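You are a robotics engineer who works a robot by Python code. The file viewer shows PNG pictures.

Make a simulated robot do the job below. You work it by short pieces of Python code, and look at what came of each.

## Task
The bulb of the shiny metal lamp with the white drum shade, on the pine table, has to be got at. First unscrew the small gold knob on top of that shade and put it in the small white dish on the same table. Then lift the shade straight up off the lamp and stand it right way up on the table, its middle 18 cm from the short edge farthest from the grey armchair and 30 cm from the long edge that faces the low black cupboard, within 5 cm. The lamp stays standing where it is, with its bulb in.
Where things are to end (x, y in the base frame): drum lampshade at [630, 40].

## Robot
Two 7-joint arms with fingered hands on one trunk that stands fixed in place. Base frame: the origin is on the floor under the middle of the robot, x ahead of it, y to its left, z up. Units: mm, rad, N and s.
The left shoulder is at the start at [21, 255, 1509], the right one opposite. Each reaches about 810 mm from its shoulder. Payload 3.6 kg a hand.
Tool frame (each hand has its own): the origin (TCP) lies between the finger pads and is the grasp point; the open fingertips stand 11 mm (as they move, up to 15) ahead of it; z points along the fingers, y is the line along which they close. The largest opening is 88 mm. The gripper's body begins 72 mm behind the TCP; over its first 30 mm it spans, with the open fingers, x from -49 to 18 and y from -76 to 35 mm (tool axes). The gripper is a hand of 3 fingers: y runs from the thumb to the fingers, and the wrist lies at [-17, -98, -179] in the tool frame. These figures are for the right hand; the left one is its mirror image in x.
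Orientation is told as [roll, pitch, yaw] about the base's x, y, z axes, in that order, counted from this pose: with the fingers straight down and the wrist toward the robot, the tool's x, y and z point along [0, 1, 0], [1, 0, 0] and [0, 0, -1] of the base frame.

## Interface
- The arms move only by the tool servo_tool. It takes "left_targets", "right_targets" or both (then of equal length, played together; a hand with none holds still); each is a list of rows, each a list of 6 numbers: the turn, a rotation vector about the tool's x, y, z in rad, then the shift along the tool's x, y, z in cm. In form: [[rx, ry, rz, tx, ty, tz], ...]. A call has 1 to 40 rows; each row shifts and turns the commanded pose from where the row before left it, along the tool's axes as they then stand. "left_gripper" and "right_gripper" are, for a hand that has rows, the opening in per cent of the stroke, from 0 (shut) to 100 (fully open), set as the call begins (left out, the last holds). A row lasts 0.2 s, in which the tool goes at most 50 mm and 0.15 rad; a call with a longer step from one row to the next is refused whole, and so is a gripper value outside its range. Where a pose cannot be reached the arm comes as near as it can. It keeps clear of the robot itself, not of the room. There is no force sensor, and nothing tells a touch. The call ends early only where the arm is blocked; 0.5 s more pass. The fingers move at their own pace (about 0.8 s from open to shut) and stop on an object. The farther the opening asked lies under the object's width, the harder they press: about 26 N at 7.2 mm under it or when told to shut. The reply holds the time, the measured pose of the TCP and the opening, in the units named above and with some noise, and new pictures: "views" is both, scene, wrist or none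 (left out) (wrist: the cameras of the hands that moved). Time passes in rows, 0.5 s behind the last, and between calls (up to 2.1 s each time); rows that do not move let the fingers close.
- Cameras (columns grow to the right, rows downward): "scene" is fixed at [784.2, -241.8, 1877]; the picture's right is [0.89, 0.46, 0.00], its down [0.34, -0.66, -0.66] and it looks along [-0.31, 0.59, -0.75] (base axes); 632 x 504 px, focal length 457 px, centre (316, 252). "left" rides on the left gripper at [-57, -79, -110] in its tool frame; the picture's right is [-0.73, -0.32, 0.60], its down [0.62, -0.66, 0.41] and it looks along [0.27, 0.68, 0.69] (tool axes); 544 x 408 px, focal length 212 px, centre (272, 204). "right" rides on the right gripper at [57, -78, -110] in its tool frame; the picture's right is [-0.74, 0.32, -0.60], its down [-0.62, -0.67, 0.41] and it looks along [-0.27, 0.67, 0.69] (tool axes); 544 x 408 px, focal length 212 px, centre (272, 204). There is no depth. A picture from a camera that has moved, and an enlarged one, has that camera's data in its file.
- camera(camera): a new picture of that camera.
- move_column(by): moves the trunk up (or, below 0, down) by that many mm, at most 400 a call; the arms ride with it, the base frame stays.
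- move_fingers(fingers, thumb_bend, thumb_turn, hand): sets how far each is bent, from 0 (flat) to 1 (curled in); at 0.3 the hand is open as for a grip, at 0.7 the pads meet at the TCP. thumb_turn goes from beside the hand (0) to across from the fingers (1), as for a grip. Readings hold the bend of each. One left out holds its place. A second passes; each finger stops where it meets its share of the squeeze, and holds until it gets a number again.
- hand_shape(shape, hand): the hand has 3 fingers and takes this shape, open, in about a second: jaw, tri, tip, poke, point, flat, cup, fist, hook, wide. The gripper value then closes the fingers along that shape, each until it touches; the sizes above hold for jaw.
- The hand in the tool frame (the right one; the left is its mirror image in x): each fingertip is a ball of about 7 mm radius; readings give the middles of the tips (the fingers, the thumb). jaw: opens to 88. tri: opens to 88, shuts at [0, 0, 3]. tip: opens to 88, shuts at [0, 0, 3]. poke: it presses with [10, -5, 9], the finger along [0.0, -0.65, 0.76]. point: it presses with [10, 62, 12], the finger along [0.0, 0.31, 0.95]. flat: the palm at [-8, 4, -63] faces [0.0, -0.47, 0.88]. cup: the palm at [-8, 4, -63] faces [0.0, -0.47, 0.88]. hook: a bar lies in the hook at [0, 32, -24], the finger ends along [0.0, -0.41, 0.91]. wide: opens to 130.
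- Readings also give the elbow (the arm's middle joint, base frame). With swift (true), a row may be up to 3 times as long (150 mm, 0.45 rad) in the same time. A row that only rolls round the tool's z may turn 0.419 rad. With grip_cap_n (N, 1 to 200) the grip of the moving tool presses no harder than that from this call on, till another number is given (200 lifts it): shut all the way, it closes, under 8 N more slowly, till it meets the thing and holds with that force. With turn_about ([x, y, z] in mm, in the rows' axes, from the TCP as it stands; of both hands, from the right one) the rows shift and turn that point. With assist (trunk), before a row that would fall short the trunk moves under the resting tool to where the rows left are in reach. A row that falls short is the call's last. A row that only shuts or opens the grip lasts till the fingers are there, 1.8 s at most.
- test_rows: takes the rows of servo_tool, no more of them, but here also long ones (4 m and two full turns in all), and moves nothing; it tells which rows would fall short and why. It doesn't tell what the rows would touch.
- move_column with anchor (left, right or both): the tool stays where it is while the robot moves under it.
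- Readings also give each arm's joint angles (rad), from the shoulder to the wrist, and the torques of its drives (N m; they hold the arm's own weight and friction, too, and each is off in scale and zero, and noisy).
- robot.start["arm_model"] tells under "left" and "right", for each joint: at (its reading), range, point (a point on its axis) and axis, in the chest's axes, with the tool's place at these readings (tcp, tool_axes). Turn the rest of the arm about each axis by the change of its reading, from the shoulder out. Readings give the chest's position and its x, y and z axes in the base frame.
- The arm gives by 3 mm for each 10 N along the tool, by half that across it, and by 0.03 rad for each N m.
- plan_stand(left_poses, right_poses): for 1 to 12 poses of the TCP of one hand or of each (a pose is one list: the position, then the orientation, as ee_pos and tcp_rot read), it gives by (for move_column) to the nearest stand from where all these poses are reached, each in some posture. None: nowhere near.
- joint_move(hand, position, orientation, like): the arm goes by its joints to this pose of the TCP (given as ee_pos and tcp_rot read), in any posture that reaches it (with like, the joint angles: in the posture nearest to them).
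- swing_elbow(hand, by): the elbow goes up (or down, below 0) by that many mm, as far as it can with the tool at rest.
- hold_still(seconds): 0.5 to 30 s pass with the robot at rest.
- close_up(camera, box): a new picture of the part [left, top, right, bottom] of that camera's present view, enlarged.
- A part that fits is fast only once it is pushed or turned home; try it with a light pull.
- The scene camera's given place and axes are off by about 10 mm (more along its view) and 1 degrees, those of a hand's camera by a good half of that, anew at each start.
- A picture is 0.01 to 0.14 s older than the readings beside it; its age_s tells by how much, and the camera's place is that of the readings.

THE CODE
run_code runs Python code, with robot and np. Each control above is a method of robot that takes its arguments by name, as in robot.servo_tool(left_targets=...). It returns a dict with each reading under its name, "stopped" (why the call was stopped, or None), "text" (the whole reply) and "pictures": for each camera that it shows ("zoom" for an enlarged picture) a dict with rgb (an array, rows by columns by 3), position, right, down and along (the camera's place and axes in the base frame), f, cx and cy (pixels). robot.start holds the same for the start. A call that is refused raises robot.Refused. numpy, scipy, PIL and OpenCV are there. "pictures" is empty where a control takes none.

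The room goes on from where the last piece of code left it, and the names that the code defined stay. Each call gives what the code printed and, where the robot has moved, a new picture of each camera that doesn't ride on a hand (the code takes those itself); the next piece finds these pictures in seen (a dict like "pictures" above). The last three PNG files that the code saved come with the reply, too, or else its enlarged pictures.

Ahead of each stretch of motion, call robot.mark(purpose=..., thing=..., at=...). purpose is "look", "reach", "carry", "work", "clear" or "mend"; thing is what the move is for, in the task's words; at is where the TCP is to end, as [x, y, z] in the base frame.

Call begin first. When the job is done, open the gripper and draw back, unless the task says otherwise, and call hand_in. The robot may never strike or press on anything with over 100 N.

Request:
begin()

```text
The code runs in /workdir/runs/start0.
time_s: 0.0
left_ee_pos: [343.6, 458.6, 1460.9]
left_tcp_rot: [0.0, 0.003, 0.0]
left_gripper_width: 87.7
left_shape: jaw
left_bend: [0.3, 0.3, 0.97]
left_fingertips: [[-10.8, 51.1, 3.4], [10.3, 51.5, 2.8], [0.8, -51.0, 1.4]]
left_joint angles: [-0.12, 1.358, 0.78, 2.145, 1.442, -1.653, 0.419]
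left_joint torques: [2.67, 13.01, 4.66, -0.94, -0.04, 0.34, 0.18]
left_elbow: [35.4, 562.7, 1459.1]
right_ee_pos: [414.1, 13.1, 1482.7]
right_tcp_rot: [-0.001, 0.0, 0.0]
right_gripper_width: 87.8
right_shape: jaw
right_bend: [0.3, 0.3, 0.97]
right_fingertips: [[9.8, 51.0, 3.1], [-9.9, 50.8, 2.9], [0.5, -50.1, 0.5]]
right_joint angles: [1.787, 0.183, -1.285, 1.827, -1.948, 1.857, -1.614]
right_joint torques: [12.22, 0.57, 8.0, -0.42, -0.58, -0.09, 0.11]
right_elbow: [323.9, -284.6, 1581.5]
trunk travel left (down, up): [-650.0, 107.0]
chest position: [3.3, 2.1, 1508.0]
chest axes: [[1.0, 0.0, -0.0045], [0.0, 1.0, -0.0014], [0.0045, 0.0014, 1.0]]
at 0 s; pictures: scene
```

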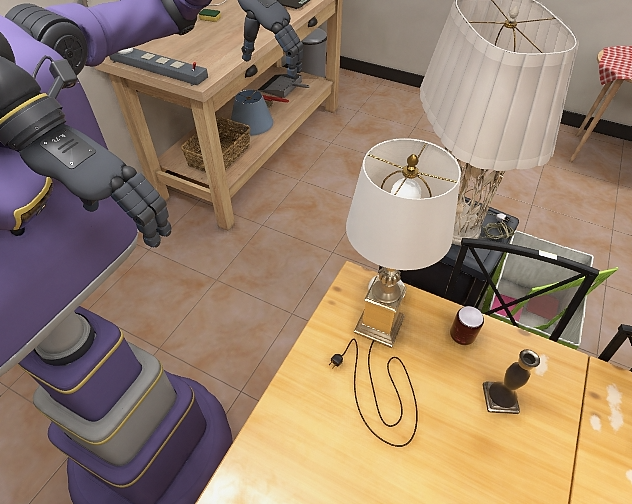

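```python
from PIL import Image
import json
st=robot.start
print(st.keys())
for k,v in st.items():
    if k not in('pictures','text'): print(k,v)
def save(p,name,sc=1):
    im=Image.fromarray(p['rgb'])
    if sc!=1: im=im.resize((int(im.width*sc),int(im.height*sc)),Image.LANCZOS)
    im.save(name)
P0={}
for c in ['scene','left','right']:
    r=robot.camera(camera=c)
    p=r['pictures'][c]; P0[c]=p
    print(c,{k:v for k,v in p.items() if k!='rgb'})
    save(p,c+'0.png',2)
```

```text
dict_keys(['stopped', 'text', 'time_s', 'left_ee_pos', 'left_tcp_rot', 'left_gripper_width', 'left_shape', 'left_bend', 'left_fingertips', 'left_joint angles', 'left_joint torques', 'left_elbow', 'right_ee_pos', 'right_tcp_rot', 'right_gripper_width', 'right_shape', 'right_bend', 'right_fingertips', 'right_joint angles', 'right_joint torques', 'right_elbow', 'trunk travel left (down, up)', 'chest position', 'chest axes', 'pictures', 'arm_model'])
stopped None
time_s 0.0
left_ee_pos [343.6, 458.6, 1460.9]
left_tcp_rot [0.0, 0.003, 0.0]
left_gripper_width 87.7
left_shape jaw
left_bend [0.3, 0.3, 0.97]
left_fingertips [[-10.8, 51.1, 3.4], [10.3, 51.5, 2.8], [0.8, -51.0, 1.4]]
left_joint angles [-0.12, 1.358, 0.78, 2.145, 1.442, -1.653, 0.419]
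left_joint torques [2.67, 13.01, 4.66, -0.94, -0.04, 0.34, 0.18]
left_elbow [35.4, 562.7, 1459.1]
right_ee_pos [414.1, 13.1, 1482.7]
right_tcp_rot [-0.001, 0.0, 0.0]
right_gripper_width 87.8
right_shape jaw
right_bend [0.3, 0.3, 0.97]
right_fingertips [[9.8, 51.0, 3.1], [-9.9, 50.8, 2.9], [0.5, -50.1, 0.5]]
right_joint angles [1.787, 0.183, -1.285, 1.827, -1.948, 1.857, -1.614]
right_joint torques [12.22, 0.57, 8.0, -0.42, -0.58, -0.09, 0.11]
right_elbow [323.9, -284.6, 1581.5]
trunk travel left (down, up) [-650.0, 107.0]
chest position [3.3, 2.1, 1508.0]
chest axes [[1.0, 0.0, -0.0045], [0.0, 1.0, -0.0014], [0.0045, 0.0014, 1.0]]
arm_model {'left': {'at': [-0.1199, 1.35717, 0.77964, 2.14553, 1.44164, -1.65265, 0.41888], 'range': [[-1.15192, 2.96706], [-0.40143, 2.56563], [-2.56563, 2.56563], [0.03491, 2.51327], [-2.86234, 2.86234], [-2.00713, 2.00713], [-3.00197, 3.00197]], 'point': [[16.9, 184.5, 1.1], [16.9, 252.6, 1.2], [14.5, 344.1, -18.4], [32.1, 561.9, -46.6], [106.1, 550.7, 14.5], [238.1, 471.0, 135.2], [271.4, 471.0, 91.5]], 'axis': [[0.0, -1.0, -0.0014], [0.9931, 0.0002, -0.1176], [0.0249, -0.9776, 0.2092], [0.6164, -0.1497, -0.7731], [-0.6742, 0.4069, -0.6163], [-0.324, -0.9129, -0.2483], [-0.6063, -0.001, 0.7952]], 'slides': [False, False, False, False, False, False, False], 'tcp': [336.9, 454.5, -43.2], 'tool_axes': [[0.0006, 1.0, 0.0018], [1.0, -0.0007, 0.0057], [0.0057, 0.0018, -1.0]]}, 'right': {'at': [1.78722, 0.18378, -1.28439, 1.82719, -1.94726, 1.85616, -1.61443], 'range': [[-1.15192, 2.96706], [-0.40143, 2.56563], [-2.56563, 2.56563], [0.03491, 2.51327], [-2.86234, 2.86234], [-2.00713, 2.00713], [-3.00197, 3.00197]], 'point': [[16.9, -188.6, 0.6], [16.9, -256.7, 0.5], [106.7, -273.8, 20.4], [319.5, -286.3, 76.1], [334.8, -196.1, 107.5], [307.9, -8.5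, 156.7], [341.3, -8.4, 112.9]], 'axis': [[0.0, -1.0, -0.0014], [0.2168, 0.0013, -0.9762], [0.9598, -0.183, 0.2129], [-0.2583, -0.2791, 0.9249], [-0.1372, 0.9583, 0.2508], [-0.7943, 0.0448, -0.6058], [0.6065, 0.0012, -0.7951]], 'slides': [False, False, False, False, False, False, False], 'tcp': [406.8, 8.5, -21.7], 'tool_axes': [[0.0003, 1.0, 0.0017], [1.0, -0.0004, 0.0059], [0.0059, 0.0017, -1.0]]}}
scene {'position': array([ 784.2, -241.8, 1877. ]), 'right': array([0.8881, 0.4597, 0.    ]), 'down': array([ 0.3434, -0.6634, -0.6648]), 'along': array([-0.3056,  0.5904, -0.747 ]), 'f': 456.7, 'cx': 316.0, 'cy': 252.0, 'age_s': 0.081}
left {'position': array([ 264.1,  401.4, 1570.8]), 'right': array([-0.3192, -0.7352, -0.598 ]), 'down': array([-0.6654,  0.6232, -0.411 ]), 'along': array([ 0.6748,  0.2668, -0.688 ]), 'f': 212.4, 'cx': 272.0, 'cy': 204.0, 'age_s': 0.033}
right {'position': array([ 336.8,   70.2, 1593.4]), 'right': array([ 0.3178, -0.7341,  0.6001]), 'down': array([-0.6659, -0.6234, -0.4099]), 'along': array([ 0.675 , -0.2694, -0.687 ]), 'f': 212.4, 'cx': 272.0, 'cy': 204.0, 'age_s': 0.04}
at 0 s; pictures: scene0.png, left0.png, right0.png
```

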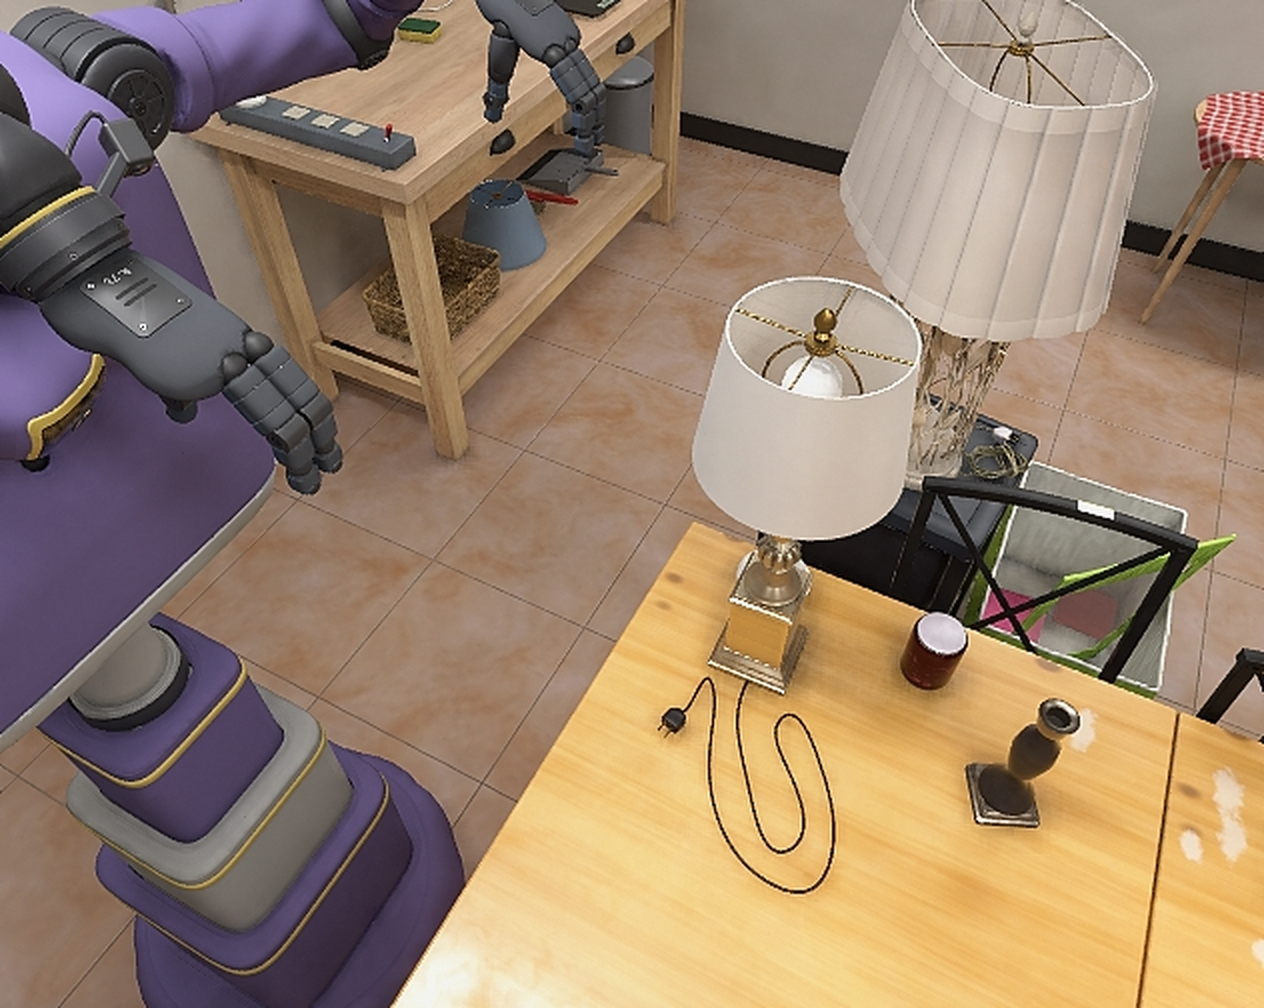

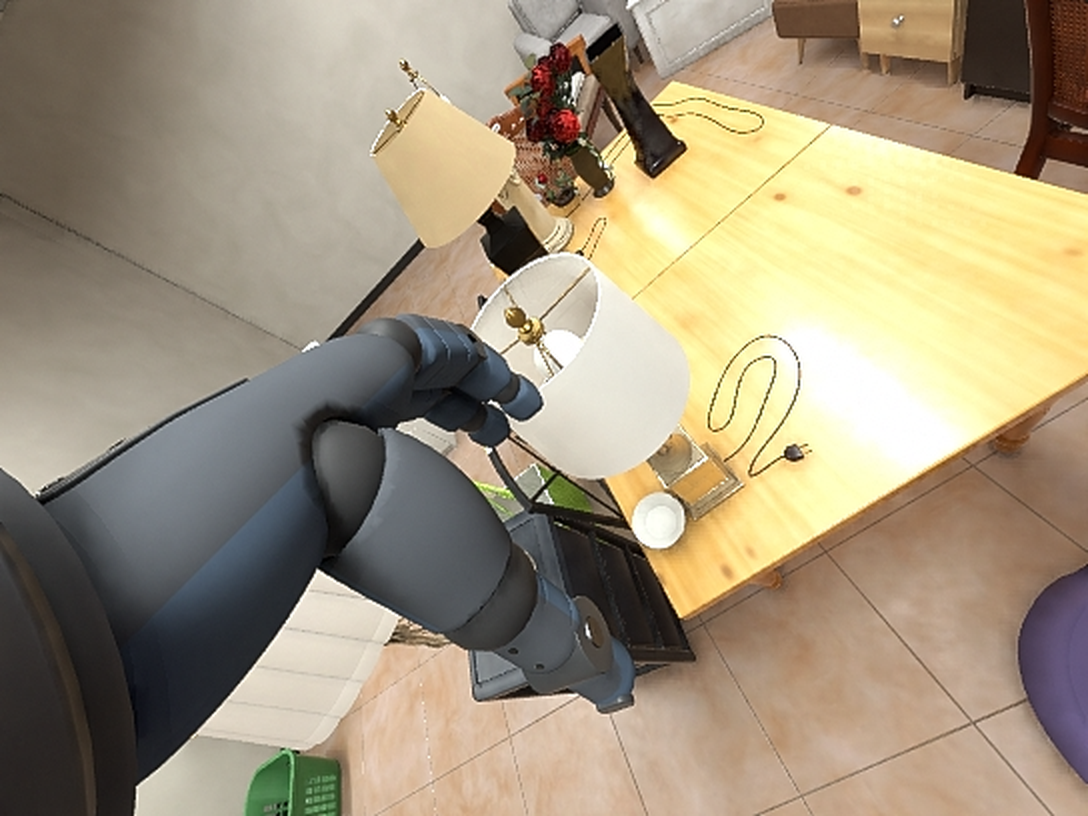

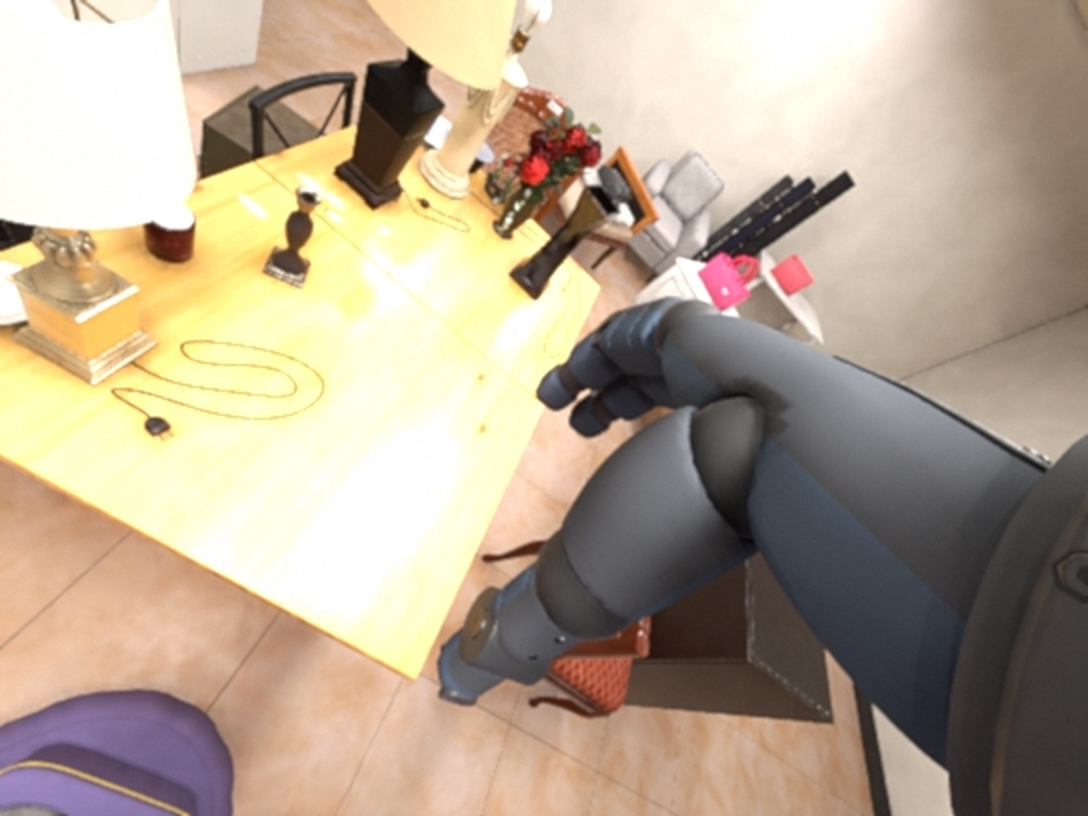

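```python
def zoom(c,box,name=None):
    r=robot.close_up(camera=c,box=box); p=r['pictures']['zoom']
    if name: save(p,name)
    print(name,p['rgb'].shape,{k:v for k,v in p.items() if k!='rgb'})
    return p
Z1=zoom('scene',[350,125,475,225],'z1.png')
Z2=zoom('left',[225,115,355,245],'z2.png')
Z3=zoom('left',[300,200,420,320],'z3.png')
```

```text
z1.png (504, 632, 3) {'position': array([ 784.2, -241.8, 1877. ]), 'right': array([0.8881, 0.4597, 0.    ]), 'down': array([ 0.3434, -0.6634, -0.6648]), 'along': array([-0.3056,  0.5904, -0.747 ]), 'f': 2301.8, 'cx': -170.4, 'cy': 640.1, 'age_s': 0.081}
z2.png (408, 544, 3) {'position': array([ 264.1,  401.4, 1570.8]), 'right': array([-0.3192, -0.7352, -0.598 ]), 'down': array([-0.6654,  0.6232, -0.411 ]), 'along': array([ 0.6748,  0.2668, -0.688 ]), 'f': 666.7, 'cx': 215.5, 'cy': 279.3, 'age_s': 0.033}
z3.png (408, 544, 3) {'position': array([ 264.1,  401.4, 1570.8]), 'right': array([-0.3192, -0.7352, -0.598 ]), 'down': array([-0.6654,  0.6232, -0.411 ]), 'along': array([ 0.6748,  0.2668, -0.688 ]), 'f': 722.2, 'cx': -27.2, 'cy': 13.6, 'age_s': 0.033}
at 0 s; pictures: z1.png, z2.png, z3.png
```

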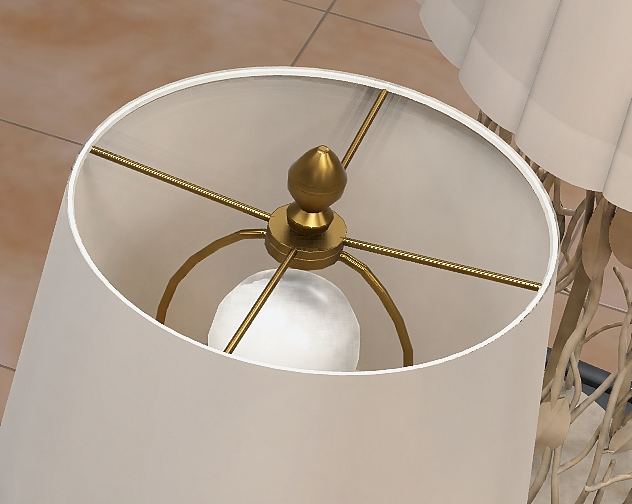

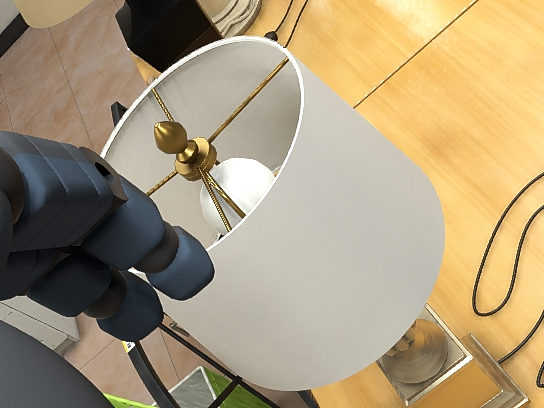

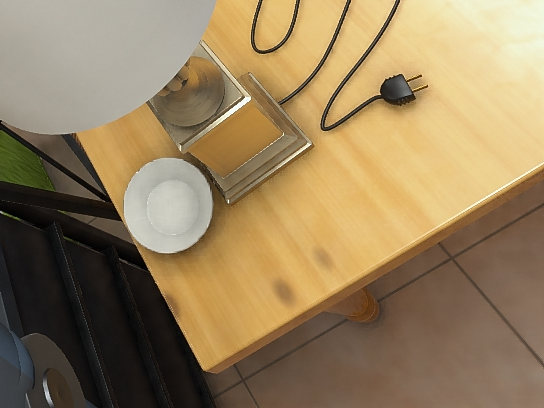

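```python
Z4=zoom('scene',[392,144,436,184],'z4.png')
Z5=zoom('left',[242,143,286,183],'z5.png')
Z6=zoom('scene',[320,250,430,380],'z6.png')
```

```text
z4.png (504, 632, 3) {'position': array([ 784.2, -241.8, 1877. ]), 'right': array([0.8881, 0.4597, 0.    ]), 'down': array([ 0.3434, -0.6634, -0.6648]), 'along': array([-0.3056,  0.5904, -0.747 ]), 'f': 5754.6, 'cx': -918.8, 'cy': 1360.8, 'age_s': 0.081}
z5.png (408, 544, 3) {'position': array([ 264.1,  401.4, 1570.8]), 'right': array([-0.3192, -0.7352, -0.598 ]), 'down': array([-0.6654,  0.6232, -0.411 ]), 'along': array([ 0.6748,  0.2668, -0.688 ]), 'f': 2166.6, 'cx': 353.6, 'cy': 622.2, 'age_s': 0.033}
z6.png (504, 632, 3) {'position': array([ 784.2, -241.8, 1877. ]), 'right': array([0.8881, 0.4597, 0.    ]), 'down': array([ 0.3434, -0.6634, -0.6648]), 'along': array([-0.3056,  0.5904, -0.747 ]), 'f': 1770.6, 'cx': 87.3, 'cy': 7.8, 'age_s': 0.081}
at 0 s; pictures: z4.png, z5.png, z6.png
```

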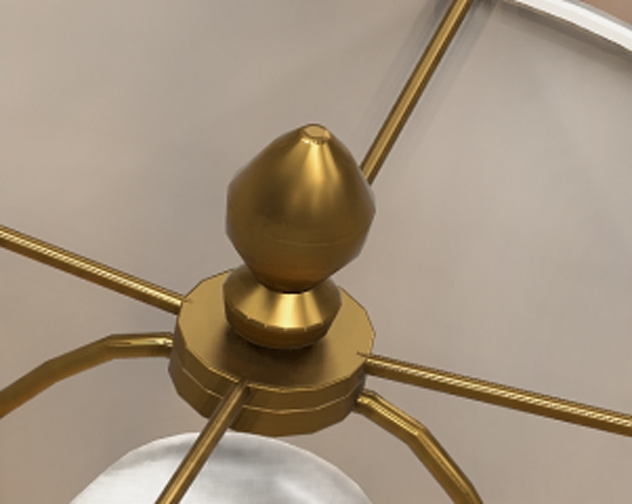

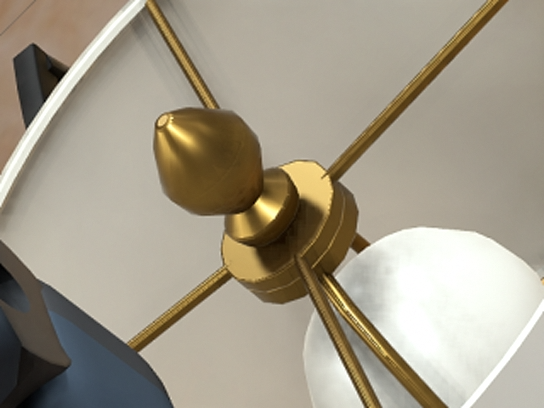

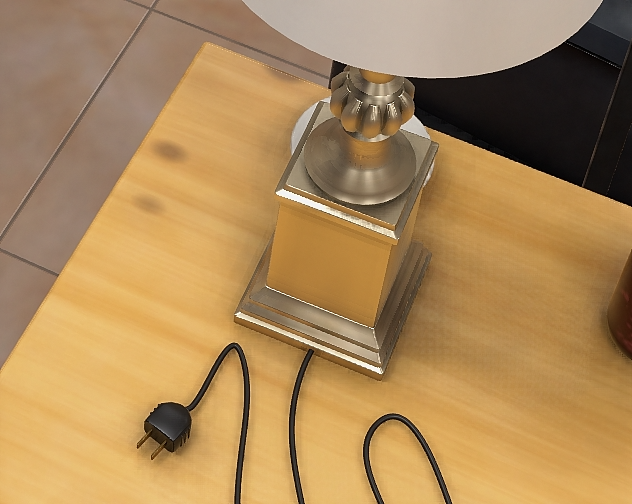

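```python
def ray(p,u,v):
    d=np.array(p['along'])+np.array(p['right'])*(u-p['cx'])/p['f']+np.array(p['down'])*(v-p['cy'])/p['f']
    return np.array(p['position'],float),d/np.linalg.norm(d)
def tri(*obs):
    A=np.zeros((3,3));b=np.zeros(3);rs=[]
    for p,u,v in obs:
        o,d=ray(p,u,v);M=np.eye(3)-np.outer(d,d);A+=M;b+=M@o;rs.append((o,M))
    X=np.linalg.solve(A,b)
    return X.round(1),[round(float(np.linalg.norm(M@(X-o))),1) for o,M in rs]
def proj(p,X):
    d=np.array(X,float)-p['position'];z=d@p['along']
    return np.array([p['cx']+p['f']*(d@p['right'])/z,p['cy']+p['f']*(d@p['down'])/z])
def onz(p,u,v,z):
    o,d=ray(p,u,v);return (o+d*(z-o[2])/d[2]).round(1)
S,L,R=P0['scene'],P0['left'],P0['right']
print('tip',tri((Z4,314,132),(Z5,163,121)))
print('corner',tri((Z6,206,43),(Z3,205,370)))
print('knot1',tri((Z6,169,151),(Z3,284,292)))
print('knot2',tri((Z6,148,204),(Z3,323,258)))
print('plug',tri((Z6,168,425),(Z3,398,90),(R,157/2,426/2)))
print('plug',tri((Z6,168,425),(Z3,398,90)))
print('plug',tri((Z3,398,90),(R,157/2,426/2)))
print('basecorner',tri((Z6,235,318),(Z3,313,146),(R,94/2,383/2)))
print('cord exit',tri((Z6,310,351),(Z3,281,103),(R,134/2,364/2)))
print('cord bend',tri((Z6,235,346),(Z3,324,128),(R,113/2,391/2)))
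```

```text
tip (array([ 619.3,  480.1, 1348.7]), [2.0, 2.0])
corner (array([439.7, 645.8, 773.7]), [5.3, 5.3])
knot1 (array([461.8, 533.6, 773.2]), [7.0, 7.0])
knot2 (array([469.4, 482.6, 771.2]), [7.8, 7.8])
plug (array([566.9, 319.1, 772.6]), [9.2, 9.4, 6.0])
plug (array([564.6, 321.7, 771.6]), [8.7, 8.7])
plug (array([581.3, 324.5, 741.8]), [1.3, 1.3])
basecorner (array([571.1, 420.4, 768.5]), [8.0, 7.9, 6.8])
cord exit (array([629.1, 417.6, 767.8]), [6.3, 8.8, 7.8])
cord bend (array([579.6, 399.7, 765.3]), [7.1, 8.8, 6.1])
at 0 s; pictures: none, as the robot has not moved
```

```python
Z7=zoom('right',[0,90,180,240],'z7.png')
Z8=zoom('left',[340,150,430,250],'z8.png')
Z9=zoom('scene',[310,320,450,460],'z9.png')
```

```text
z7.png (408, 544, 3) {'position': array([ 336.8,   70.2, 1593.4]), 'right': array([ 0.3178, -0.7341,  0.6001]), 'down': array([-0.6659, -0.6234, -0.4099]), 'along': array([ 0.675 , -0.2694, -0.687 ]), 'f': 577.8, 'cx': 739.8, 'cy': 310.1, 'age_s': 0.04}
z8.png (408, 544, 3) {'position': array([ 264.1,  401.4, 1570.8]), 'right': array([-0.3192, -0.7352, -0.598 ]), 'down': array([-0.6654,  0.6232, -0.411 ]), 'along': array([ 0.6748,  0.2668, -0.688 ]), 'f': 866.6, 'cx': -189.0, 'cy': 220.3, 'age_s': 0.033}
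z9.png (504, 632, 3) {'position': array([ 784.2, -241.8, 1877. ]), 'right': array([0.8881, 0.4597, 0.    ]), 'down': array([ 0.3434, -0.6634, -0.6648]), 'along': array([-0.3056,  0.5904, -0.747 ]), 'f': 1644.2, 'cx': 85.6, 'cy': -244.8, 'age_s': 0.081}
at 0 s; pictures: z7.png, z8.png, z9.png
```

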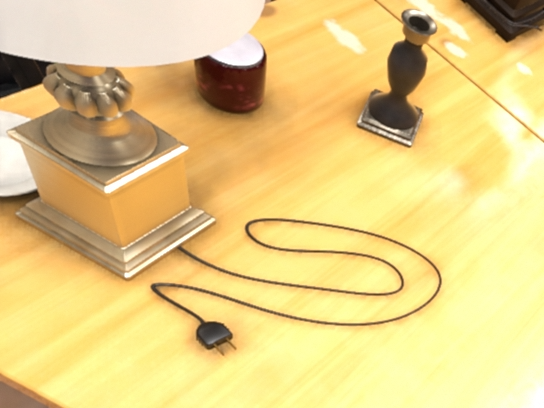

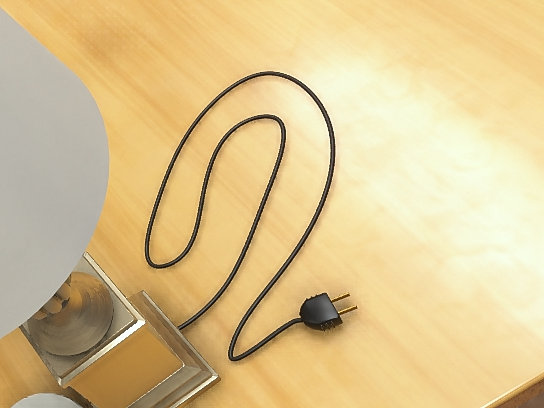

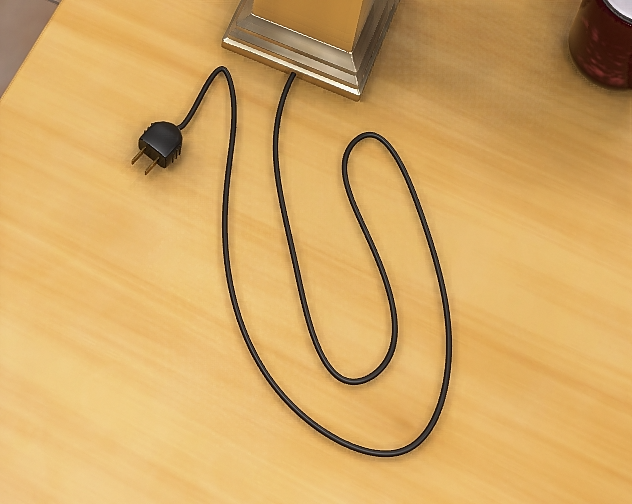

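```python
Z10=zoom('scene',[220,0,330,90],'z10.png')
Z11=zoom('scene',[70,160,190,260],'z11.png')
Z12=zoom('scene',[400,0,600,250],'z12.png')
```

```text
z10.png (504, 632, 3) {'position': array([ 784.2, -241.8, 1877. ]), 'right': array([0.8881, 0.4597, 0.    ]), 'down': array([ 0.3434, -0.6634, -0.6648]), 'along': array([-0.3056,  0.5904, -0.747 ]), 'f': 2557.6, 'cx': 545.6, 'cy': 1411.2, 'age_s': 0.081}
z11.png (504, 632, 3) {'position': array([ 784.2, -241.8, 1877. ]), 'right': array([0.8881, 0.4597, 0.    ]), 'down': array([ 0.3434, -0.6634, -0.6648]), 'along': array([-0.3056,  0.5904, -0.747 ]), 'f': 2301.8, 'cx': 1253.4, 'cy': 463.7, 'age_s': 0.081}
z12.png (504, 632, 3) {'position': array([ 784.2, -241.8, 1877. ]), 'right': array([0.8881, 0.4597, 0.    ]), 'down': array([ 0.3434, -0.6634, -0.6648]), 'along': array([-0.3056,  0.5904, -0.747 ]), 'f': 920.7, 'cx': -5.1, 'cy': 508.0, 'age_s': 0.081}
at 0 s; pictures: z10.png, z11.png, z12.png
```

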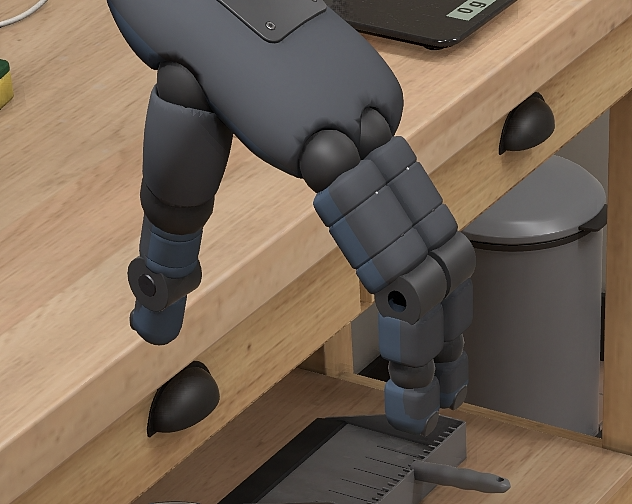

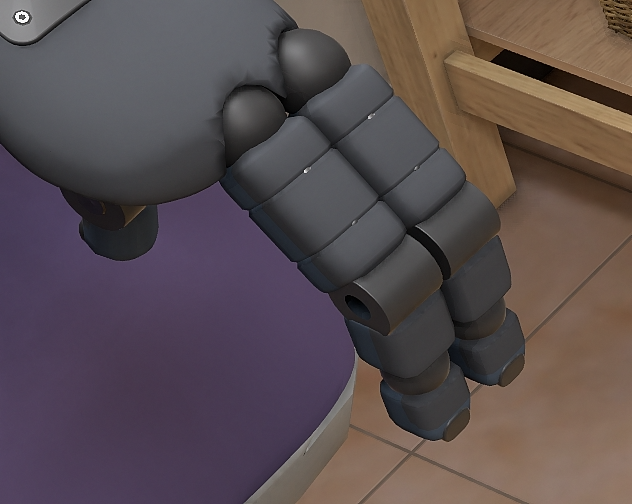

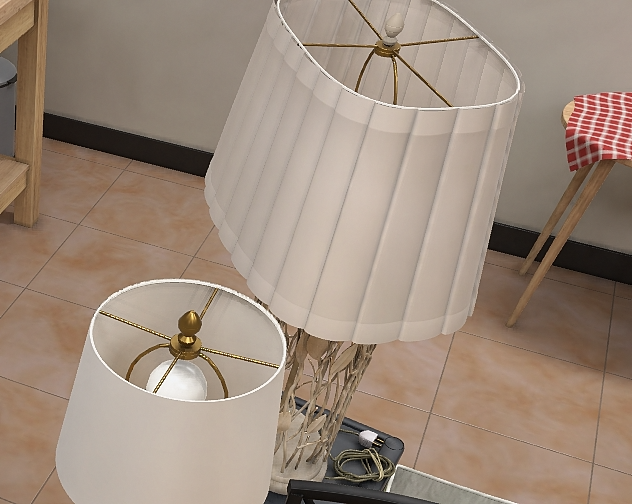

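```python
from scipy.spatial.transform import Rotation as Rot
from scipy.optimize import least_squares
R0=np.array([[0,1,0],[1,0,0],[0,0,-1.]]).T
def Rm(rpy): return Rot.from_euler('xyz',rpy).as_matrix()@R0
def rpy_of(Rt): return Rot.from_matrix(Rt@R0.T).as_euler('xyz')
def tips(r,h): return np.array(r[h+'_ee_pos'])+np.array(r[h+'_fingertips'])@Rm(r[h+'_tcp_rot']).T
for t in tips(st,'left'): print('L',t,proj(Z10,t),proj(L,t)*2)
for t in tips(st,'right'): print('R',t,proj(Z11,t),proj(R,t)*2)
def corr(p,e):
    # e: rotvec (camera axes) + shift (camera axes)
    C=np.array([p['right'],p['down'],p['along']]).T
    C2=C@Rot.from_rotvec(e[:3]).as_matrix()
    q=dict(p);q['right'],q['down'],q['along']=C2.T;q['position']=p['position']+C@e[3:]
    return q
pts={
'tip':[('s',Z4,314,132),('l',Z5,163,121)],
'corner':[('s',Z6,206,43),('l',Z3,206,369)],
'k1':[('s',Z6,169,151),('l',Z3,284,292)],
'k2':[('s',Z6,148,204),('l',Z3,323,258)],
'A':[('s',Z6,235,320),('l',Z8,219,378),('r',Z7,127,277)],
'B':[('s',Z6,382,378),('l',Z8,143,290),('r',Z7,215,220)],
'C':[('l',Z3,229,204),('r',Z7,17,214)],
'p1':[('s',Z9,132,163),('l',Z8,357,308),('r',Z7,223,354)],
'p2':[('s',Z9,146,174),('l',Z8,349,294),('r',Z7,236,349)],
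'exit':[('s',Z9,293,74),('l',Z8,180,328),('r',Z7,180,248)],
'bend':[('s',Z9,222,69),('l',Z8,232,359),('r',Z7,153,286)],
'pl':[('s',Z9,180,127),('l',Z8,300,320),('r',Z7,203,322)],
'tA':[('s',Z6,277,192),('l',Z3,250,98),('r',Z7,106,188)],
'spk1':[('s',Z1,92,151),('l',Z2,245,216)],
'spk2':[('s',Z1,227,353),('l',Z2,289,58)],
'spk3':[('s',Z1,541,287),('l',Z2,152,89)],
'candle':[('s',S,1059/2,716/2),('r',Z7,419,21)],
'knotL1':[('l',L,779/2,196/2),('r',R,481/2,377/2)],
'knotL2':[('l',L,853/2,190/2),('r',R,483/2,428/2)],
'farcorner':[('l',L,673/2,81/2)],
}
del pts['farcorner']
known=[('s',Z10,tips(st,'left')[0],412,410),('s',Z10,tips(st,'left')[1],447,385),('s',Z10,tips(st,'left')[2],158,322),
('s',Z11,tips(st,'right')[0],488,350),('s',Z11,tips(st,'right')[1],428,405),('s',Z11,tips(st,'right')[2],120,232)]
names=list(pts)
X0=np.array([tri(*[(o[1],o[2],o[3]) for o in pts[n]])[0] for n in names])
def res(x,verbose=False):
    E={'s':x[0:6],'l':x[6:12],'r':x[12:18]};X=x[18:].reshape(-1,3);out=[]
    out+=list(E['s'][:3]/0.012)+list(E['s'][3:]/np.array([7,7,12]))
    for c in 'lr': out+=list(E[c][:3]/0.007)+list(E[c][3:]/4)
    for n,Xi in zip(names,X):
        for c,p,u,v in pts[n]:
            d=(proj(corr(p,E[c]),Xi)-[u,v]);s=2 if p['f']>500 else 0.8
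            if verbose: print(n,c,d.round(1))
            out+=list(d/s)
    for c,p,Xk,u,v in known:
        d=proj(corr(p,E[c]),Xk)-[u,v]
        if verbose: print('tipk',d.round(1))
        out+=list(d/8)
    zs=[X[names.index(n)][2] for n in ['corner','k1','k2','knotL1','knotL2']]
    out+=list((np.array(zs)-np.mean(zs))/1.5)
    return np.array(out)
sol=least_squares(res,np.r_[np.zeros(18),X0.ravel()],loss='soft_l1',x_scale='jac')
res(sol.x,True)
print(sol.x[:18].reshape(3,6).round(4))
for n,Xi in zip(names,sol.x[18:].reshape(-1,3)): print(n,Xi.round(1))
```

```text
L [ 394.68957007  447.8        1457.34671553] [457.52427715 460.07352597] [525.08067366 381.00108472]
L [ 395.09136826  468.9        1457.94551283] [488.95841765 430.5277493 ] [488.71714454 410.97179216]
L [ 292.59602951  459.4        1459.65300607] [212.01905561 370.20893809] [600.2783322  648.21531141]
R [ 465.1          22.8968951  1479.59020155] [577.43256054 375.99843756] [561.23213506 385.75762738]
R [ 464.9           3.19710495 1479.80990145] [523.27744508 428.99002089] [594.56889497 415.04700706]
R [ 364.           13.59949975 1482.19950025] [227.93460798 258.16252451] [480.13945304 650.33562517]
tip s [ 0.3 -0.4]
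tip l [0.6 0.1]
corner s [-1.1 -0.2]
corner l [-0.9 -0.8]
k1 s [0.3 0.2]
k1 l [0.2 0.3]
k2 s [0.5 0.1]
k2 l [0.4 0.4]
A s [ 0.5 -0.7]
A l [-0.1  0.1]
A r [0.6 1.3]
B s [ 0.1 -0.5]
B l [0.5 1. ]
B r [ 1.4 -0.4]
C l [0.3 0.3]
C r [ 0.1 -0.4]
p1 s [ 0.4 -0. ]
p1 l [ 0.1 -0.3]
p1 r [-0.4  0.6]
p2 s [0.1 0.2]
p2 l [0.5 0. ]
p2 r [-0.3 -0.7]
exit s [-0.5  0.7]
exit l [-0.  -0.3]
exit r [-0.7 -1.1]
bend s [0.1 0.3]
bend l [ 0.4 -0. ]
bend r [-0.3 -0.7]
pl s [-1.2  0.7]
pl l [-1.  -0.4]
pl r [-0.5 -0.5]
tA s [ 0.7 -0.7]
tA l [ 0.2 -0.2]
tA r [0.  1.5]
spk1 s [-1.  1.]
spk1 l [-7.2 -0.3]
spk2 s [-0.4  0.3]
spk2 l [-1.  -0.1]
spk3 s [ 0.1 -0.1]
spk3 l [0.2 0. ]
candle s [ 0. -0.]
candle r [0.  0.1]
knotL1 l [0.1 0.1]
knotL1 r [ 0.1 -0.1]
knotL2 l [-0.1 -0.1]
knotL2 r [-0.1  0.1]
tipk [0.3 3.1]
tipk [-1.6 -1.7]
tipk [ 3.2 -3. ]
tipk [-0.6  1.8]
tipk [0.6 1.8]
tipk [ 4.6 -5.9]
[[-6.30000e-03  7.20000e-03 -6.80000e-03  9.76540e+00  1.08600e-01
   2.30278e+01]
 [ 1.00000e-04  4.20000e-03 -7.00000e-04 -4.56150e+00 -1.14300e+00
   9.47100e-01]
 [ 2.10000e-03 -2.90000e-03  5.90000e-03 -1.38890e+00 -8.44100e-01
  -2.64100e-01]]
tip [ 631.1  482.6 1342.1]
corner [451.1 655.7 753.4]
k1 [473.1 542.3 753.8]
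k2 [480.7 489.9 753.8]
A [580.8 427.9 755.2]
B [691.7 431.4 757.5]
C [576.9 538.6 757. ]
p1 [563.8 302.9 759.8]
p2 [576.7 299.4 760.1]
exit [639.1 426.5 758.1]
bend [588.8 408.1 754. ]
pl [582.  343.8 761.4]
tA [593.4 441.  905.4]
spk1 [ 544.9  473.  1316.5]
spk2 [ 631.6  394.4 1311. ]
spk3 [ 721.   483.4 1311. ]
candle [985.  425.  962.4]
knotL1 [1099.6  -53.3  753.7]
knotL2 [ 969.8 -128.   753.7]
at 0 s; pictures: none, as the robot has not moved
```

```python
E={'s':sol.x[0:6],'l':sol.x[6:12],'r':sol.x[12:18]}
cs=lambda p:corr(p,E['s']); cl=lambda p:corr(p,E['l']); cr=lambda p:corr(p,E['r'])
def fitcirc(obs,x0,fixz=None):
    def f(x):
        z=x[2] if fixz is None else fixz
        return [np.hypot(*(onz_(p,u,v,z)[:2]-x[:2]))-x[3] for p,u,v in obs]
    s=least_squares(f,x0);return s.x.round(1),np.round(s.fun,1)
def onz_(p,u,v,z):
    o,d=ray(p,u,v);return (o+d*(z-o[2])/d[2])
top=[(cs(Z1),u,v) for u,v in [(67,200),(100,128),(180,82),(280,66),(400,85),(500,140),(559,240),(530,310),(450,360),(350,374),(230,356),(120,295)]]+[(cl(Z2),u,v) for u,v in [(245,36),(290,52),(305,100),(285,170),(245,219),(150,88),(110,140),(200,48)]]
print('top',fitcirc(top,[630,480,1310,90]))
bot=[(cs(Z6),u,v) for u,v in [(244,2),(300,43),(370,70),(440,78),(520,62),(600,3)]]+[(cl(Z2),u,v) for u,v in [(444,235),(425,302),(375,362),(300,390),(260,388)]]+[(cr(Z7),u,v) for u,v in [(2,52),(60,64),(130,67),(200,58),(250,30)]]
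print('bot',fitcirc(bot,[630,480,1100,110]))
dish=[(cl(Z3),u,v) for u,v in [(123,207),(135,174),(168,157),(200,172),(214,205),(200,238),(168,253),(137,238)]]+[(cs(Z6),u,v) for u,v in [(291,140),(300,118),(312,106),(425,127),(432,142),(432,172)]]+[(cr(Z7),u,v) for u,v in [(2,111),(25,116),(2,196),(30,192)]]
print('dish',fitcirc(dish,[630,600,780,50]))
dishin=[(cl(Z3),u,v) for u,v in [(146,208),(172,180),(199,207),(172,235)]]
print('dishin',fitcirc(dishin,[630,600,757,30],757))
ax=np.array([631.5,483.])
def onaxis(p,u,v):
    o,d=ray(p,u,v);t=((ax-o[:2])@d[:2])/(d[:2]@d[:2]);return (o+t*d).round(1)
for n,(u,v) in dict(tip=(314,132),wl=(226,208),wr=(376,215),fl=(223,298),fr=(342,305),hubl=(174,328),hubr=(375,345)).items(): print(n,onaxis(cs(Z4),u,v))
for n,(u,v) in dict(tip=(163,121),w1=(243,121),w2=(176,203),hub1=(313,161),hub2=(228,272)).items(): print(n,onaxis(cl(Z5),u,v))
for u,v in [(388,455),(447,380),(300,415),(225,240)]: print('cord',onz(cs(Z9),u,v,755))
print('jar',onz(cs(S),925/2,668/2,755),'candle',onz(cs(S),1003/2,795/2,755))
```

```text
top (array([ 631.3,  483.5, 1313.1,   91.9]), array([ 0.4, -0.5, -0.3,  1.3,  1.7,  0.3,  0.5, -0.2,  0.5,  0.2,  0.4,
       -0.3,  0.3,  0.3,  0.1,  0.6, -2.3, -2.5, -1.9,  1.4]))
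bot (array([ 632.4,  483.2, 1140.8,  114.5]), array([ 0.2, -0.9, -0.7, -0.5, -1.7,  0. , -1.7, -2.5, -0.6, -0.8,  1.8,
        0.7,  1.9,  1.2,  2. ,  1.9]))
dish (array([609.4, 595.3, 776.3,  54.6]), array([ 0.4, -0.1,  0.3, -1.6,  0.3, -0.5, -0. , -1.8, -0.3,  0.2,  0.9,
        1.6,  0.8, -0.2, -1.3, -0.1,  0.7,  0.6]))
dishin (array([611. , 596.6, 756.9,  32.2]), array([ 0.3, -0.3,  0.3, -0.3]))
tip [ 631.1  482.9 1341.9]
wl [ 620.9  480.5 1326. ]
wr [ 642.3  485.2 1329.2]
fl [ 623.   481.  1309.4]
fr [ 640.2  484.8 1311.9]
hubl [ 616.8  479.5 1302.5]
hubr [ 646.3  485.9 1305.7]
tip [ 631.5  482.8 1342. ]
w1 [ 633.4  472.5 1328. ]
w2 [ 629.   493.2 1327.8]
hub1 [ 634.   469.  1308.9]
hub2 [ 627.9  497.1 1307.3]
cord [802.9 196.  755. ]
cord [820.9 260.5 755. ]
cord [742.1 193.2 755. ]
cord [647.8 282.1 755. ]
jar [850.8 563.9 755. ] candle [988.5 427.9 755. ]
at 0 s; pictures: none, as the robot has not moved
```

```python
Z13=zoom('left',[60,240,280,405],'z13.png')
Z14=zoom('left',[210,210,390,360],'z14.png')
Z15=zoom('scene',[390,170,620,355],'z15.png')
```

```text
z13.png (408, 544, 3) {'position': array([ 264.1,  401.4, 1570.8]), 'right': array([-0.3192, -0.7352, -0.598 ]), 'down': array([-0.6654,  0.6232, -0.411 ]), 'along': array([ 0.6748,  0.2668, -0.688 ]), 'f': 525.2, 'cx': 524.2, 'cy': -89.0, 'age_s': 0.033}
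z14.png (408, 544, 3) {'position': array([ 264.1,  401.4, 1570.8]), 'right': array([-0.3192, -0.7352, -0.598 ]), 'down': array([-0.6654,  0.6232, -0.411 ]), 'along': array([ 0.6748,  0.2668, -0.688 ]), 'f': 577.8, 'cx': 195.8, 'cy': -16.3, 'age_s': 0.033}
z15.png (504, 632, 3) {'position': array([ 784.2, -241.8, 1877. ]), 'right': array([0.8881, 0.4597, 0.    ]), 'down': array([ 0.3434, -0.6634, -0.6648]), 'along': array([-0.3056,  0.5904, -0.747 ]), 'f': 1244.2, 'cx': -198.9, 'cy': 223.4, 'age_s': 0.081}
at 0 s; pictures: z13.png, z14.png, z15.png
```

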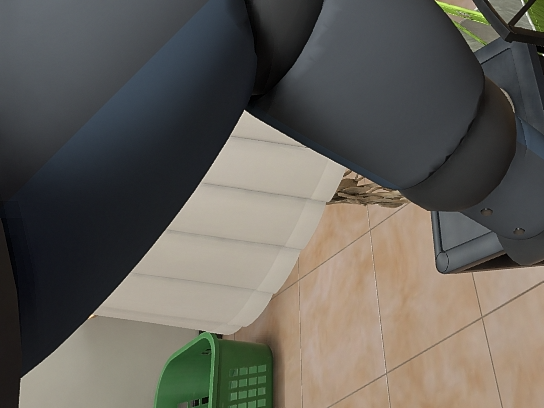

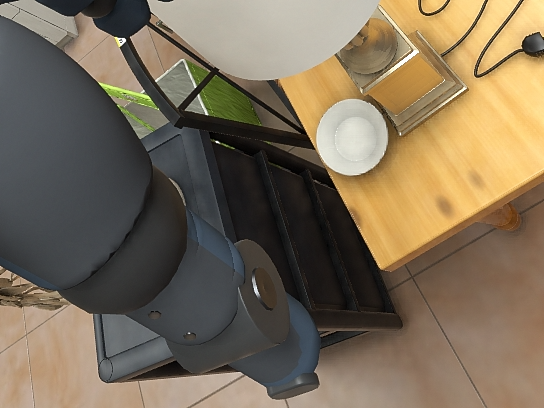

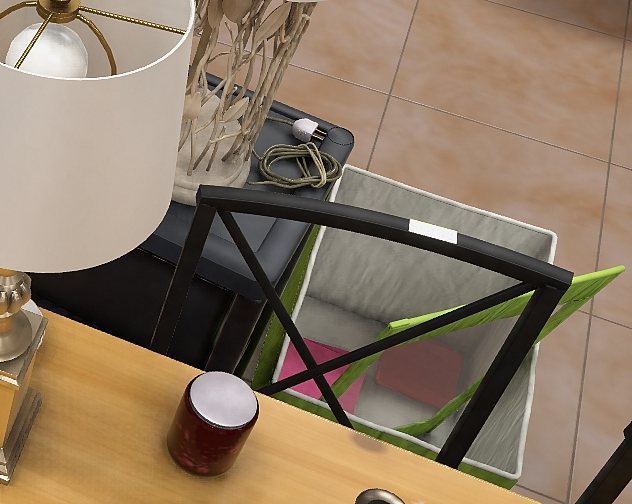

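```python
print('chair top corner',tri((cs(Z15),203,192),(cl(Z14),178,120)))
print('cab corner',tri((cs(Z15),258,298),(cl(Z14),205,133)))
print('cab foot',onz(cl(Z14),400,326,0))
# tall lamp: axis from two views
print('trunk',tri((cs(Z15),250,70),(cl(Z13),370,190)))
for z in [600,700,750,800]: print(z,onz(cs(Z15),200,175,z),onz(cl(Z14),103,378,z),onz(cs(Z15),350,135,z))
for z in [1100,1150,1200,1250]: print(z,[onz(cl(Z13),u,v,z) for u,v in [(347,172),(300,250),(235,333)]],[onz(cs(Z12),u,v,z) for u,v in [(205,195),(260,300),(380,343),(470,320)]])
print(help(robot.plan_stand))
```

```text
chair top corner (array([759.1, 809.7, 856.4]), [1.7, 1.7])
cab corner (array([861.1, 900.2, 618.7]), [7.5, 7.5])
cab foot [494.6 915.9   0. ]
trunk (array([ 755.8, 1347.7,  662.7]), [42.2, 42.2])
600 [ 740.6 1106.6  600. ] [ 568.2 1301.1  600. ] [ 911.5 1287.4  600. ]
700 [ 744.2 1001.   700. ] [ 537.2 1209.   700. ] [ 901.5 1167.5  700. ]
750 [746.  948.2 750. ] [ 521.7 1162.9  750. ] [ 896.5 1107.5  750. ]
800 [747.8 895.4 800. ] [ 506.3 1116.8  800. ] [ 891.5 1047.5  800. ]
1100 [array([ 574.6,  964.5, 1100. ]), array([ 524., 1065., 1100.]), array([ 482.5, 1202.5, 1100. ])] [array([ 476.2, 1109.1, 1100. ]), array([ 632.8,  881.8, 1100. ]), array([ 799.7,  864.8, 1100. ]), array([ 897.1,  972.4, 1100. ])]
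1150 [array([ 542.1,  905.3, 1150. ]), array([ 496.8,  995.2, 1150. ]), array([ 459.7, 1118.2, 1150. ])] [array([ 496.6, 1021.4, 1150. ]), array([ 642.9,  809. , 1150. ]), array([ 798.8,  793.2, 1150. ]), array([ 889.7,  893.7, 1150. ])]
1200 [array([ 509.6,  846.1, 1200. ]), array([ 469.7,  925.4, 1200. ]), array([ 437. , 1033.9, 1200. ])] [array([ 516.9,  933.7, 1200. ]), array([ 653. ,  736.3, 1200. ]), array([ 797.9,  721.5, 1200. ]), array([ 882.4,  815. , 1200. ])]
1250 [array([ 477.1,  787. , 1250. ]), array([ 442.5,  855.6, 1250. ]), array([ 414.2,  949.6, 1250. ])] [array([ 537.3,  846. , 1250. ]), array([ 663.1,  663.5, 1250. ]), array([ 797. ,  649.9, 1250. ]), array([ 875.1,  736.2, 1250. ])]
Help on function call in module __main__:

call(**given)

None
at 0 s; pictures: none, as the robot has not moved
```

```python
from scipy.spatial.transform import Slerp
from scipy.interpolate import CubicSpline
D=np.deg2rad
def rows_from(poses,start):
    p,Rt=start;out=[]
    for p2,R2 in poses:
        out.append([*map(float,Rot.from_matrix(Rt.T@R2).as_rotvec()),*map(float,Rt.T@(np.array(p2)-p)/10)])
        p,Rt=np.array(p2,float),R2
    return out
def pose(x,y,z,yaw=0,pitch=0,roll=0): return (np.array([x,y,z],float),Rm([D(roll),D(pitch),D(yaw)]))
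def ease(n):
    t=np.arange(1,n+1)/n
    w=np.minimum(1,np.minimum((np.arange(n)+0.7)/2.0,(n-np.arange(n)-0.3)/2.0))
    return np.cumsum(w)/w.sum()
def path(start,wps,vmax=40,wmax=0.13,n=None,smooth=True):
    ps=[start]+list(wps)
    seg=[max(np.linalg.norm(b[0]-a[0])/vmax,Rot.from_matrix(a[1].T@b[1]).magnitude()/wmax,1e-3) for a,b in zip(ps,ps[1:])]
    s=np.r_[0,np.cumsum(seg)]
    P=np.array([p[0] for p in ps])
    from scipy.interpolate import PchipInterpolator
    f=PchipInterpolator(s,P) if (smooth and len(ps)>2) else (lambda t:np.array([np.interp(t,s,P[:,i]) for i in range(3)]).T)
    sl=Slerp(s,Rot.from_matrix([p[1] for p in ps]))
    n=n or int(np.ceil(s[-1]+1.6))
    t=np.clip(ease(n)*s[-1],0,s[-1])
    return list(zip(f(t),sl(t).as_matrix()))
def meas(r,h='left'): return (np.array(r[h+'_ee_pos'],float),Rm(r[h+'_tcp_rot']))
cmd={'left':meas(st),'right':meas(st,'right')}
K=np.array([631.3,483.])
pre=path(cmd['left'],[pose(*K,1380,-15)])
for y0,y1 in [(-15,75),(-25,85),(-35,100)]:
    ps=[pose(*K,1380,y0),pose(*K,1330,y0)]+[pose(*K,1330,y) for y in np.arange(y0+5,y1+1,5)]
    r=robot.test_rows(left_targets=rows_from(ps,cmd['left']))
    print(y0,y1,r['text'])
print(r.keys())
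for pitch in [0,-15,-30]:
  for yaw in [0,15]:
    print(pitch,yaw,robot.plan_stand(left_poses=[[610,596,780,0,D(pitch),D(yaw)]])['text'])
```

```text
-15 75 every row is in reach
left fingertips at the last pose, as now bent (base frame): [[653.0, 528.0, 1329.0], [634.0, 533.0, 1329.0], [617.0, 432.0, 1331.0]]
-25 85 every row is in reach
left fingertips at the last pose, as now bent (base frame): [[645.0, 531.0, 1329.0], [625.0, 533.0, 1329.0], [626.0, 430.0, 1331.0]]
-35 100 left hand would fall short: row 1, 2, 3, 4, 5, 6, 7, 21, 22, 23, 24, 25, 26, 27, 28, 29 (row 1: joint 1, 5 at its end (1 is at the shoulder); short by 29.0 mm and 0.052 rad; no clear posture reaches the last pose from here; it does with the tool turned by [0.087, -0.524, 0.0] rad about the base axes; with assist the robot looks for a place from which the rows are in reach)
left fingertips at the last pose, as now bent (base frame): [[631.0, 533.0, 1329.0], [612.0, 530.0, 1329.0], [639.0, 431.0, 1331.0]]
dict_keys(['stopped', 'text', 'left hand would fall short', 'left fingertips at the last pose, as now bent (base frame)', 'pictures'])
0 0 by: -600.0
0 15 by: -600.0
-15 0 by: -600.0
-15 15 by: -500.0
-30 0 by: -500.0
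-30 15 by: -500.0
at 0 s; pictures: scene
```

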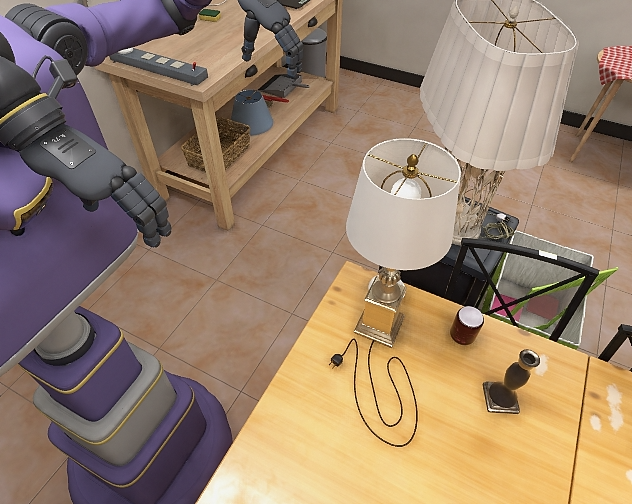

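```python
last={}
def show(r,h='left'):
    print('t',r['time_s'],'stop',r['stopped'],'pos',r[h+'_ee_pos'],'rpy',np.rad2deg(r[h+'_tcp_rot']).round(1),'w',r[h+'_gripper_width'],'tips',r[h+'_fingertips'])
    print('  q',r[h+'_joint angles'],'tau',r[h+'_joint torques'],'elbow',r[h+'_elbow'],'chest',r['chest position'])
def go(poses,grip=None,views='none',right=None,rgrip=None,**kw):
    global last
    a=dict(views=views,**kw)
    if poses is not None:
        a['left_targets']=rows_from(poses,cmd['left'])
        if grip is not None: a['left_gripper']=grip
    if right is not None:
        a['right_targets']=rows_from(right,cmd['right'])
        if rgrip is not None: a['right_gripper']=rgrip
    r=robot.servo_tool(**a);last=r
    if poses is not None: cmd['left']=poses[-1]
    if right is not None: cmd['right']=right[-1]
    show(r)
    if r['stopped']: print(r['text'])
    return r
robot.mark(purpose='reach',thing='small gold knob',at=[631,483,1330])
ps=path(cmd['left'],[pose(520,475,1425,-10),pose(*K,1372,-16)])
print(len(ps),robot.test_rows(left_targets=rows_from(ps,cmd['left']))['text'])
r=go(ps,grip=55,views='wrist')
La=r['pictures']['left'];save(La,'la.png',2)
u,v=proj(cl(La),[*K,1327]);print(u,v)
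Za=zoom('left',[int(u-60),int(v-45),int(u+60),int(v+45)],'za.png')
Zb=zoom('scene',[370,100,470,190],'zb.png')
```

```text
10 every row is in reach
left fingertips at the last pose, as now bent (base frame): [[676.0, 457.0, 1371.0], [682.0, 477.0, 1371.0], [581.0, 495.0, 1373.0]]
t 2.6 stop None pos [631.8, 483.9, 1370.1] rpy [  0.3  -0.1 -15.9] w 47.9 tips [[-9.2, 32.0, 4.2], [10.4, 31.3, 4.1], [0.5, -32.0, 1.9]]
  q [-1.166, 2.454, 0.55, 0.709, 2.759, -0.824, -0.698] tau [12.96, 4.87, 3.0, -4.43, 0.42, 0.26, 0.19] elbow [262.3, 444.2, 1589.2] chest [5.5, 1.4, 1512.0]
309.8540262133749 261.0746076497234
za.png (408, 544, 3) {'position': array([ 539.2,  450.9, 1481.8]), 'right': array([-0.5051, -0.6161, -0.6044]), 'down': array([-0.4662,  0.7841, -0.4096]), 'along': array([ 0.7263,  0.0748, -0.6834]), 'f': 962.9, 'cx': 104.3, 'cy': -54.4, 'age_s': 0.038}
zb.png (504, 632, 3) {'position': array([ 784.2, -241.8, 1877. ]), 'right': array([0.8881, 0.4597, 0.    ]), 'down': array([ 0.3434, -0.6634, -0.6648]), 'along': array([-0.3056,  0.5904, -0.747 ]), 'f': 2557.6, 'cx': -266.4, 'cy': 851.2, 'age_s': 0.086}
at 3 s; pictures: scene, la.png, za.png, zb.png
```

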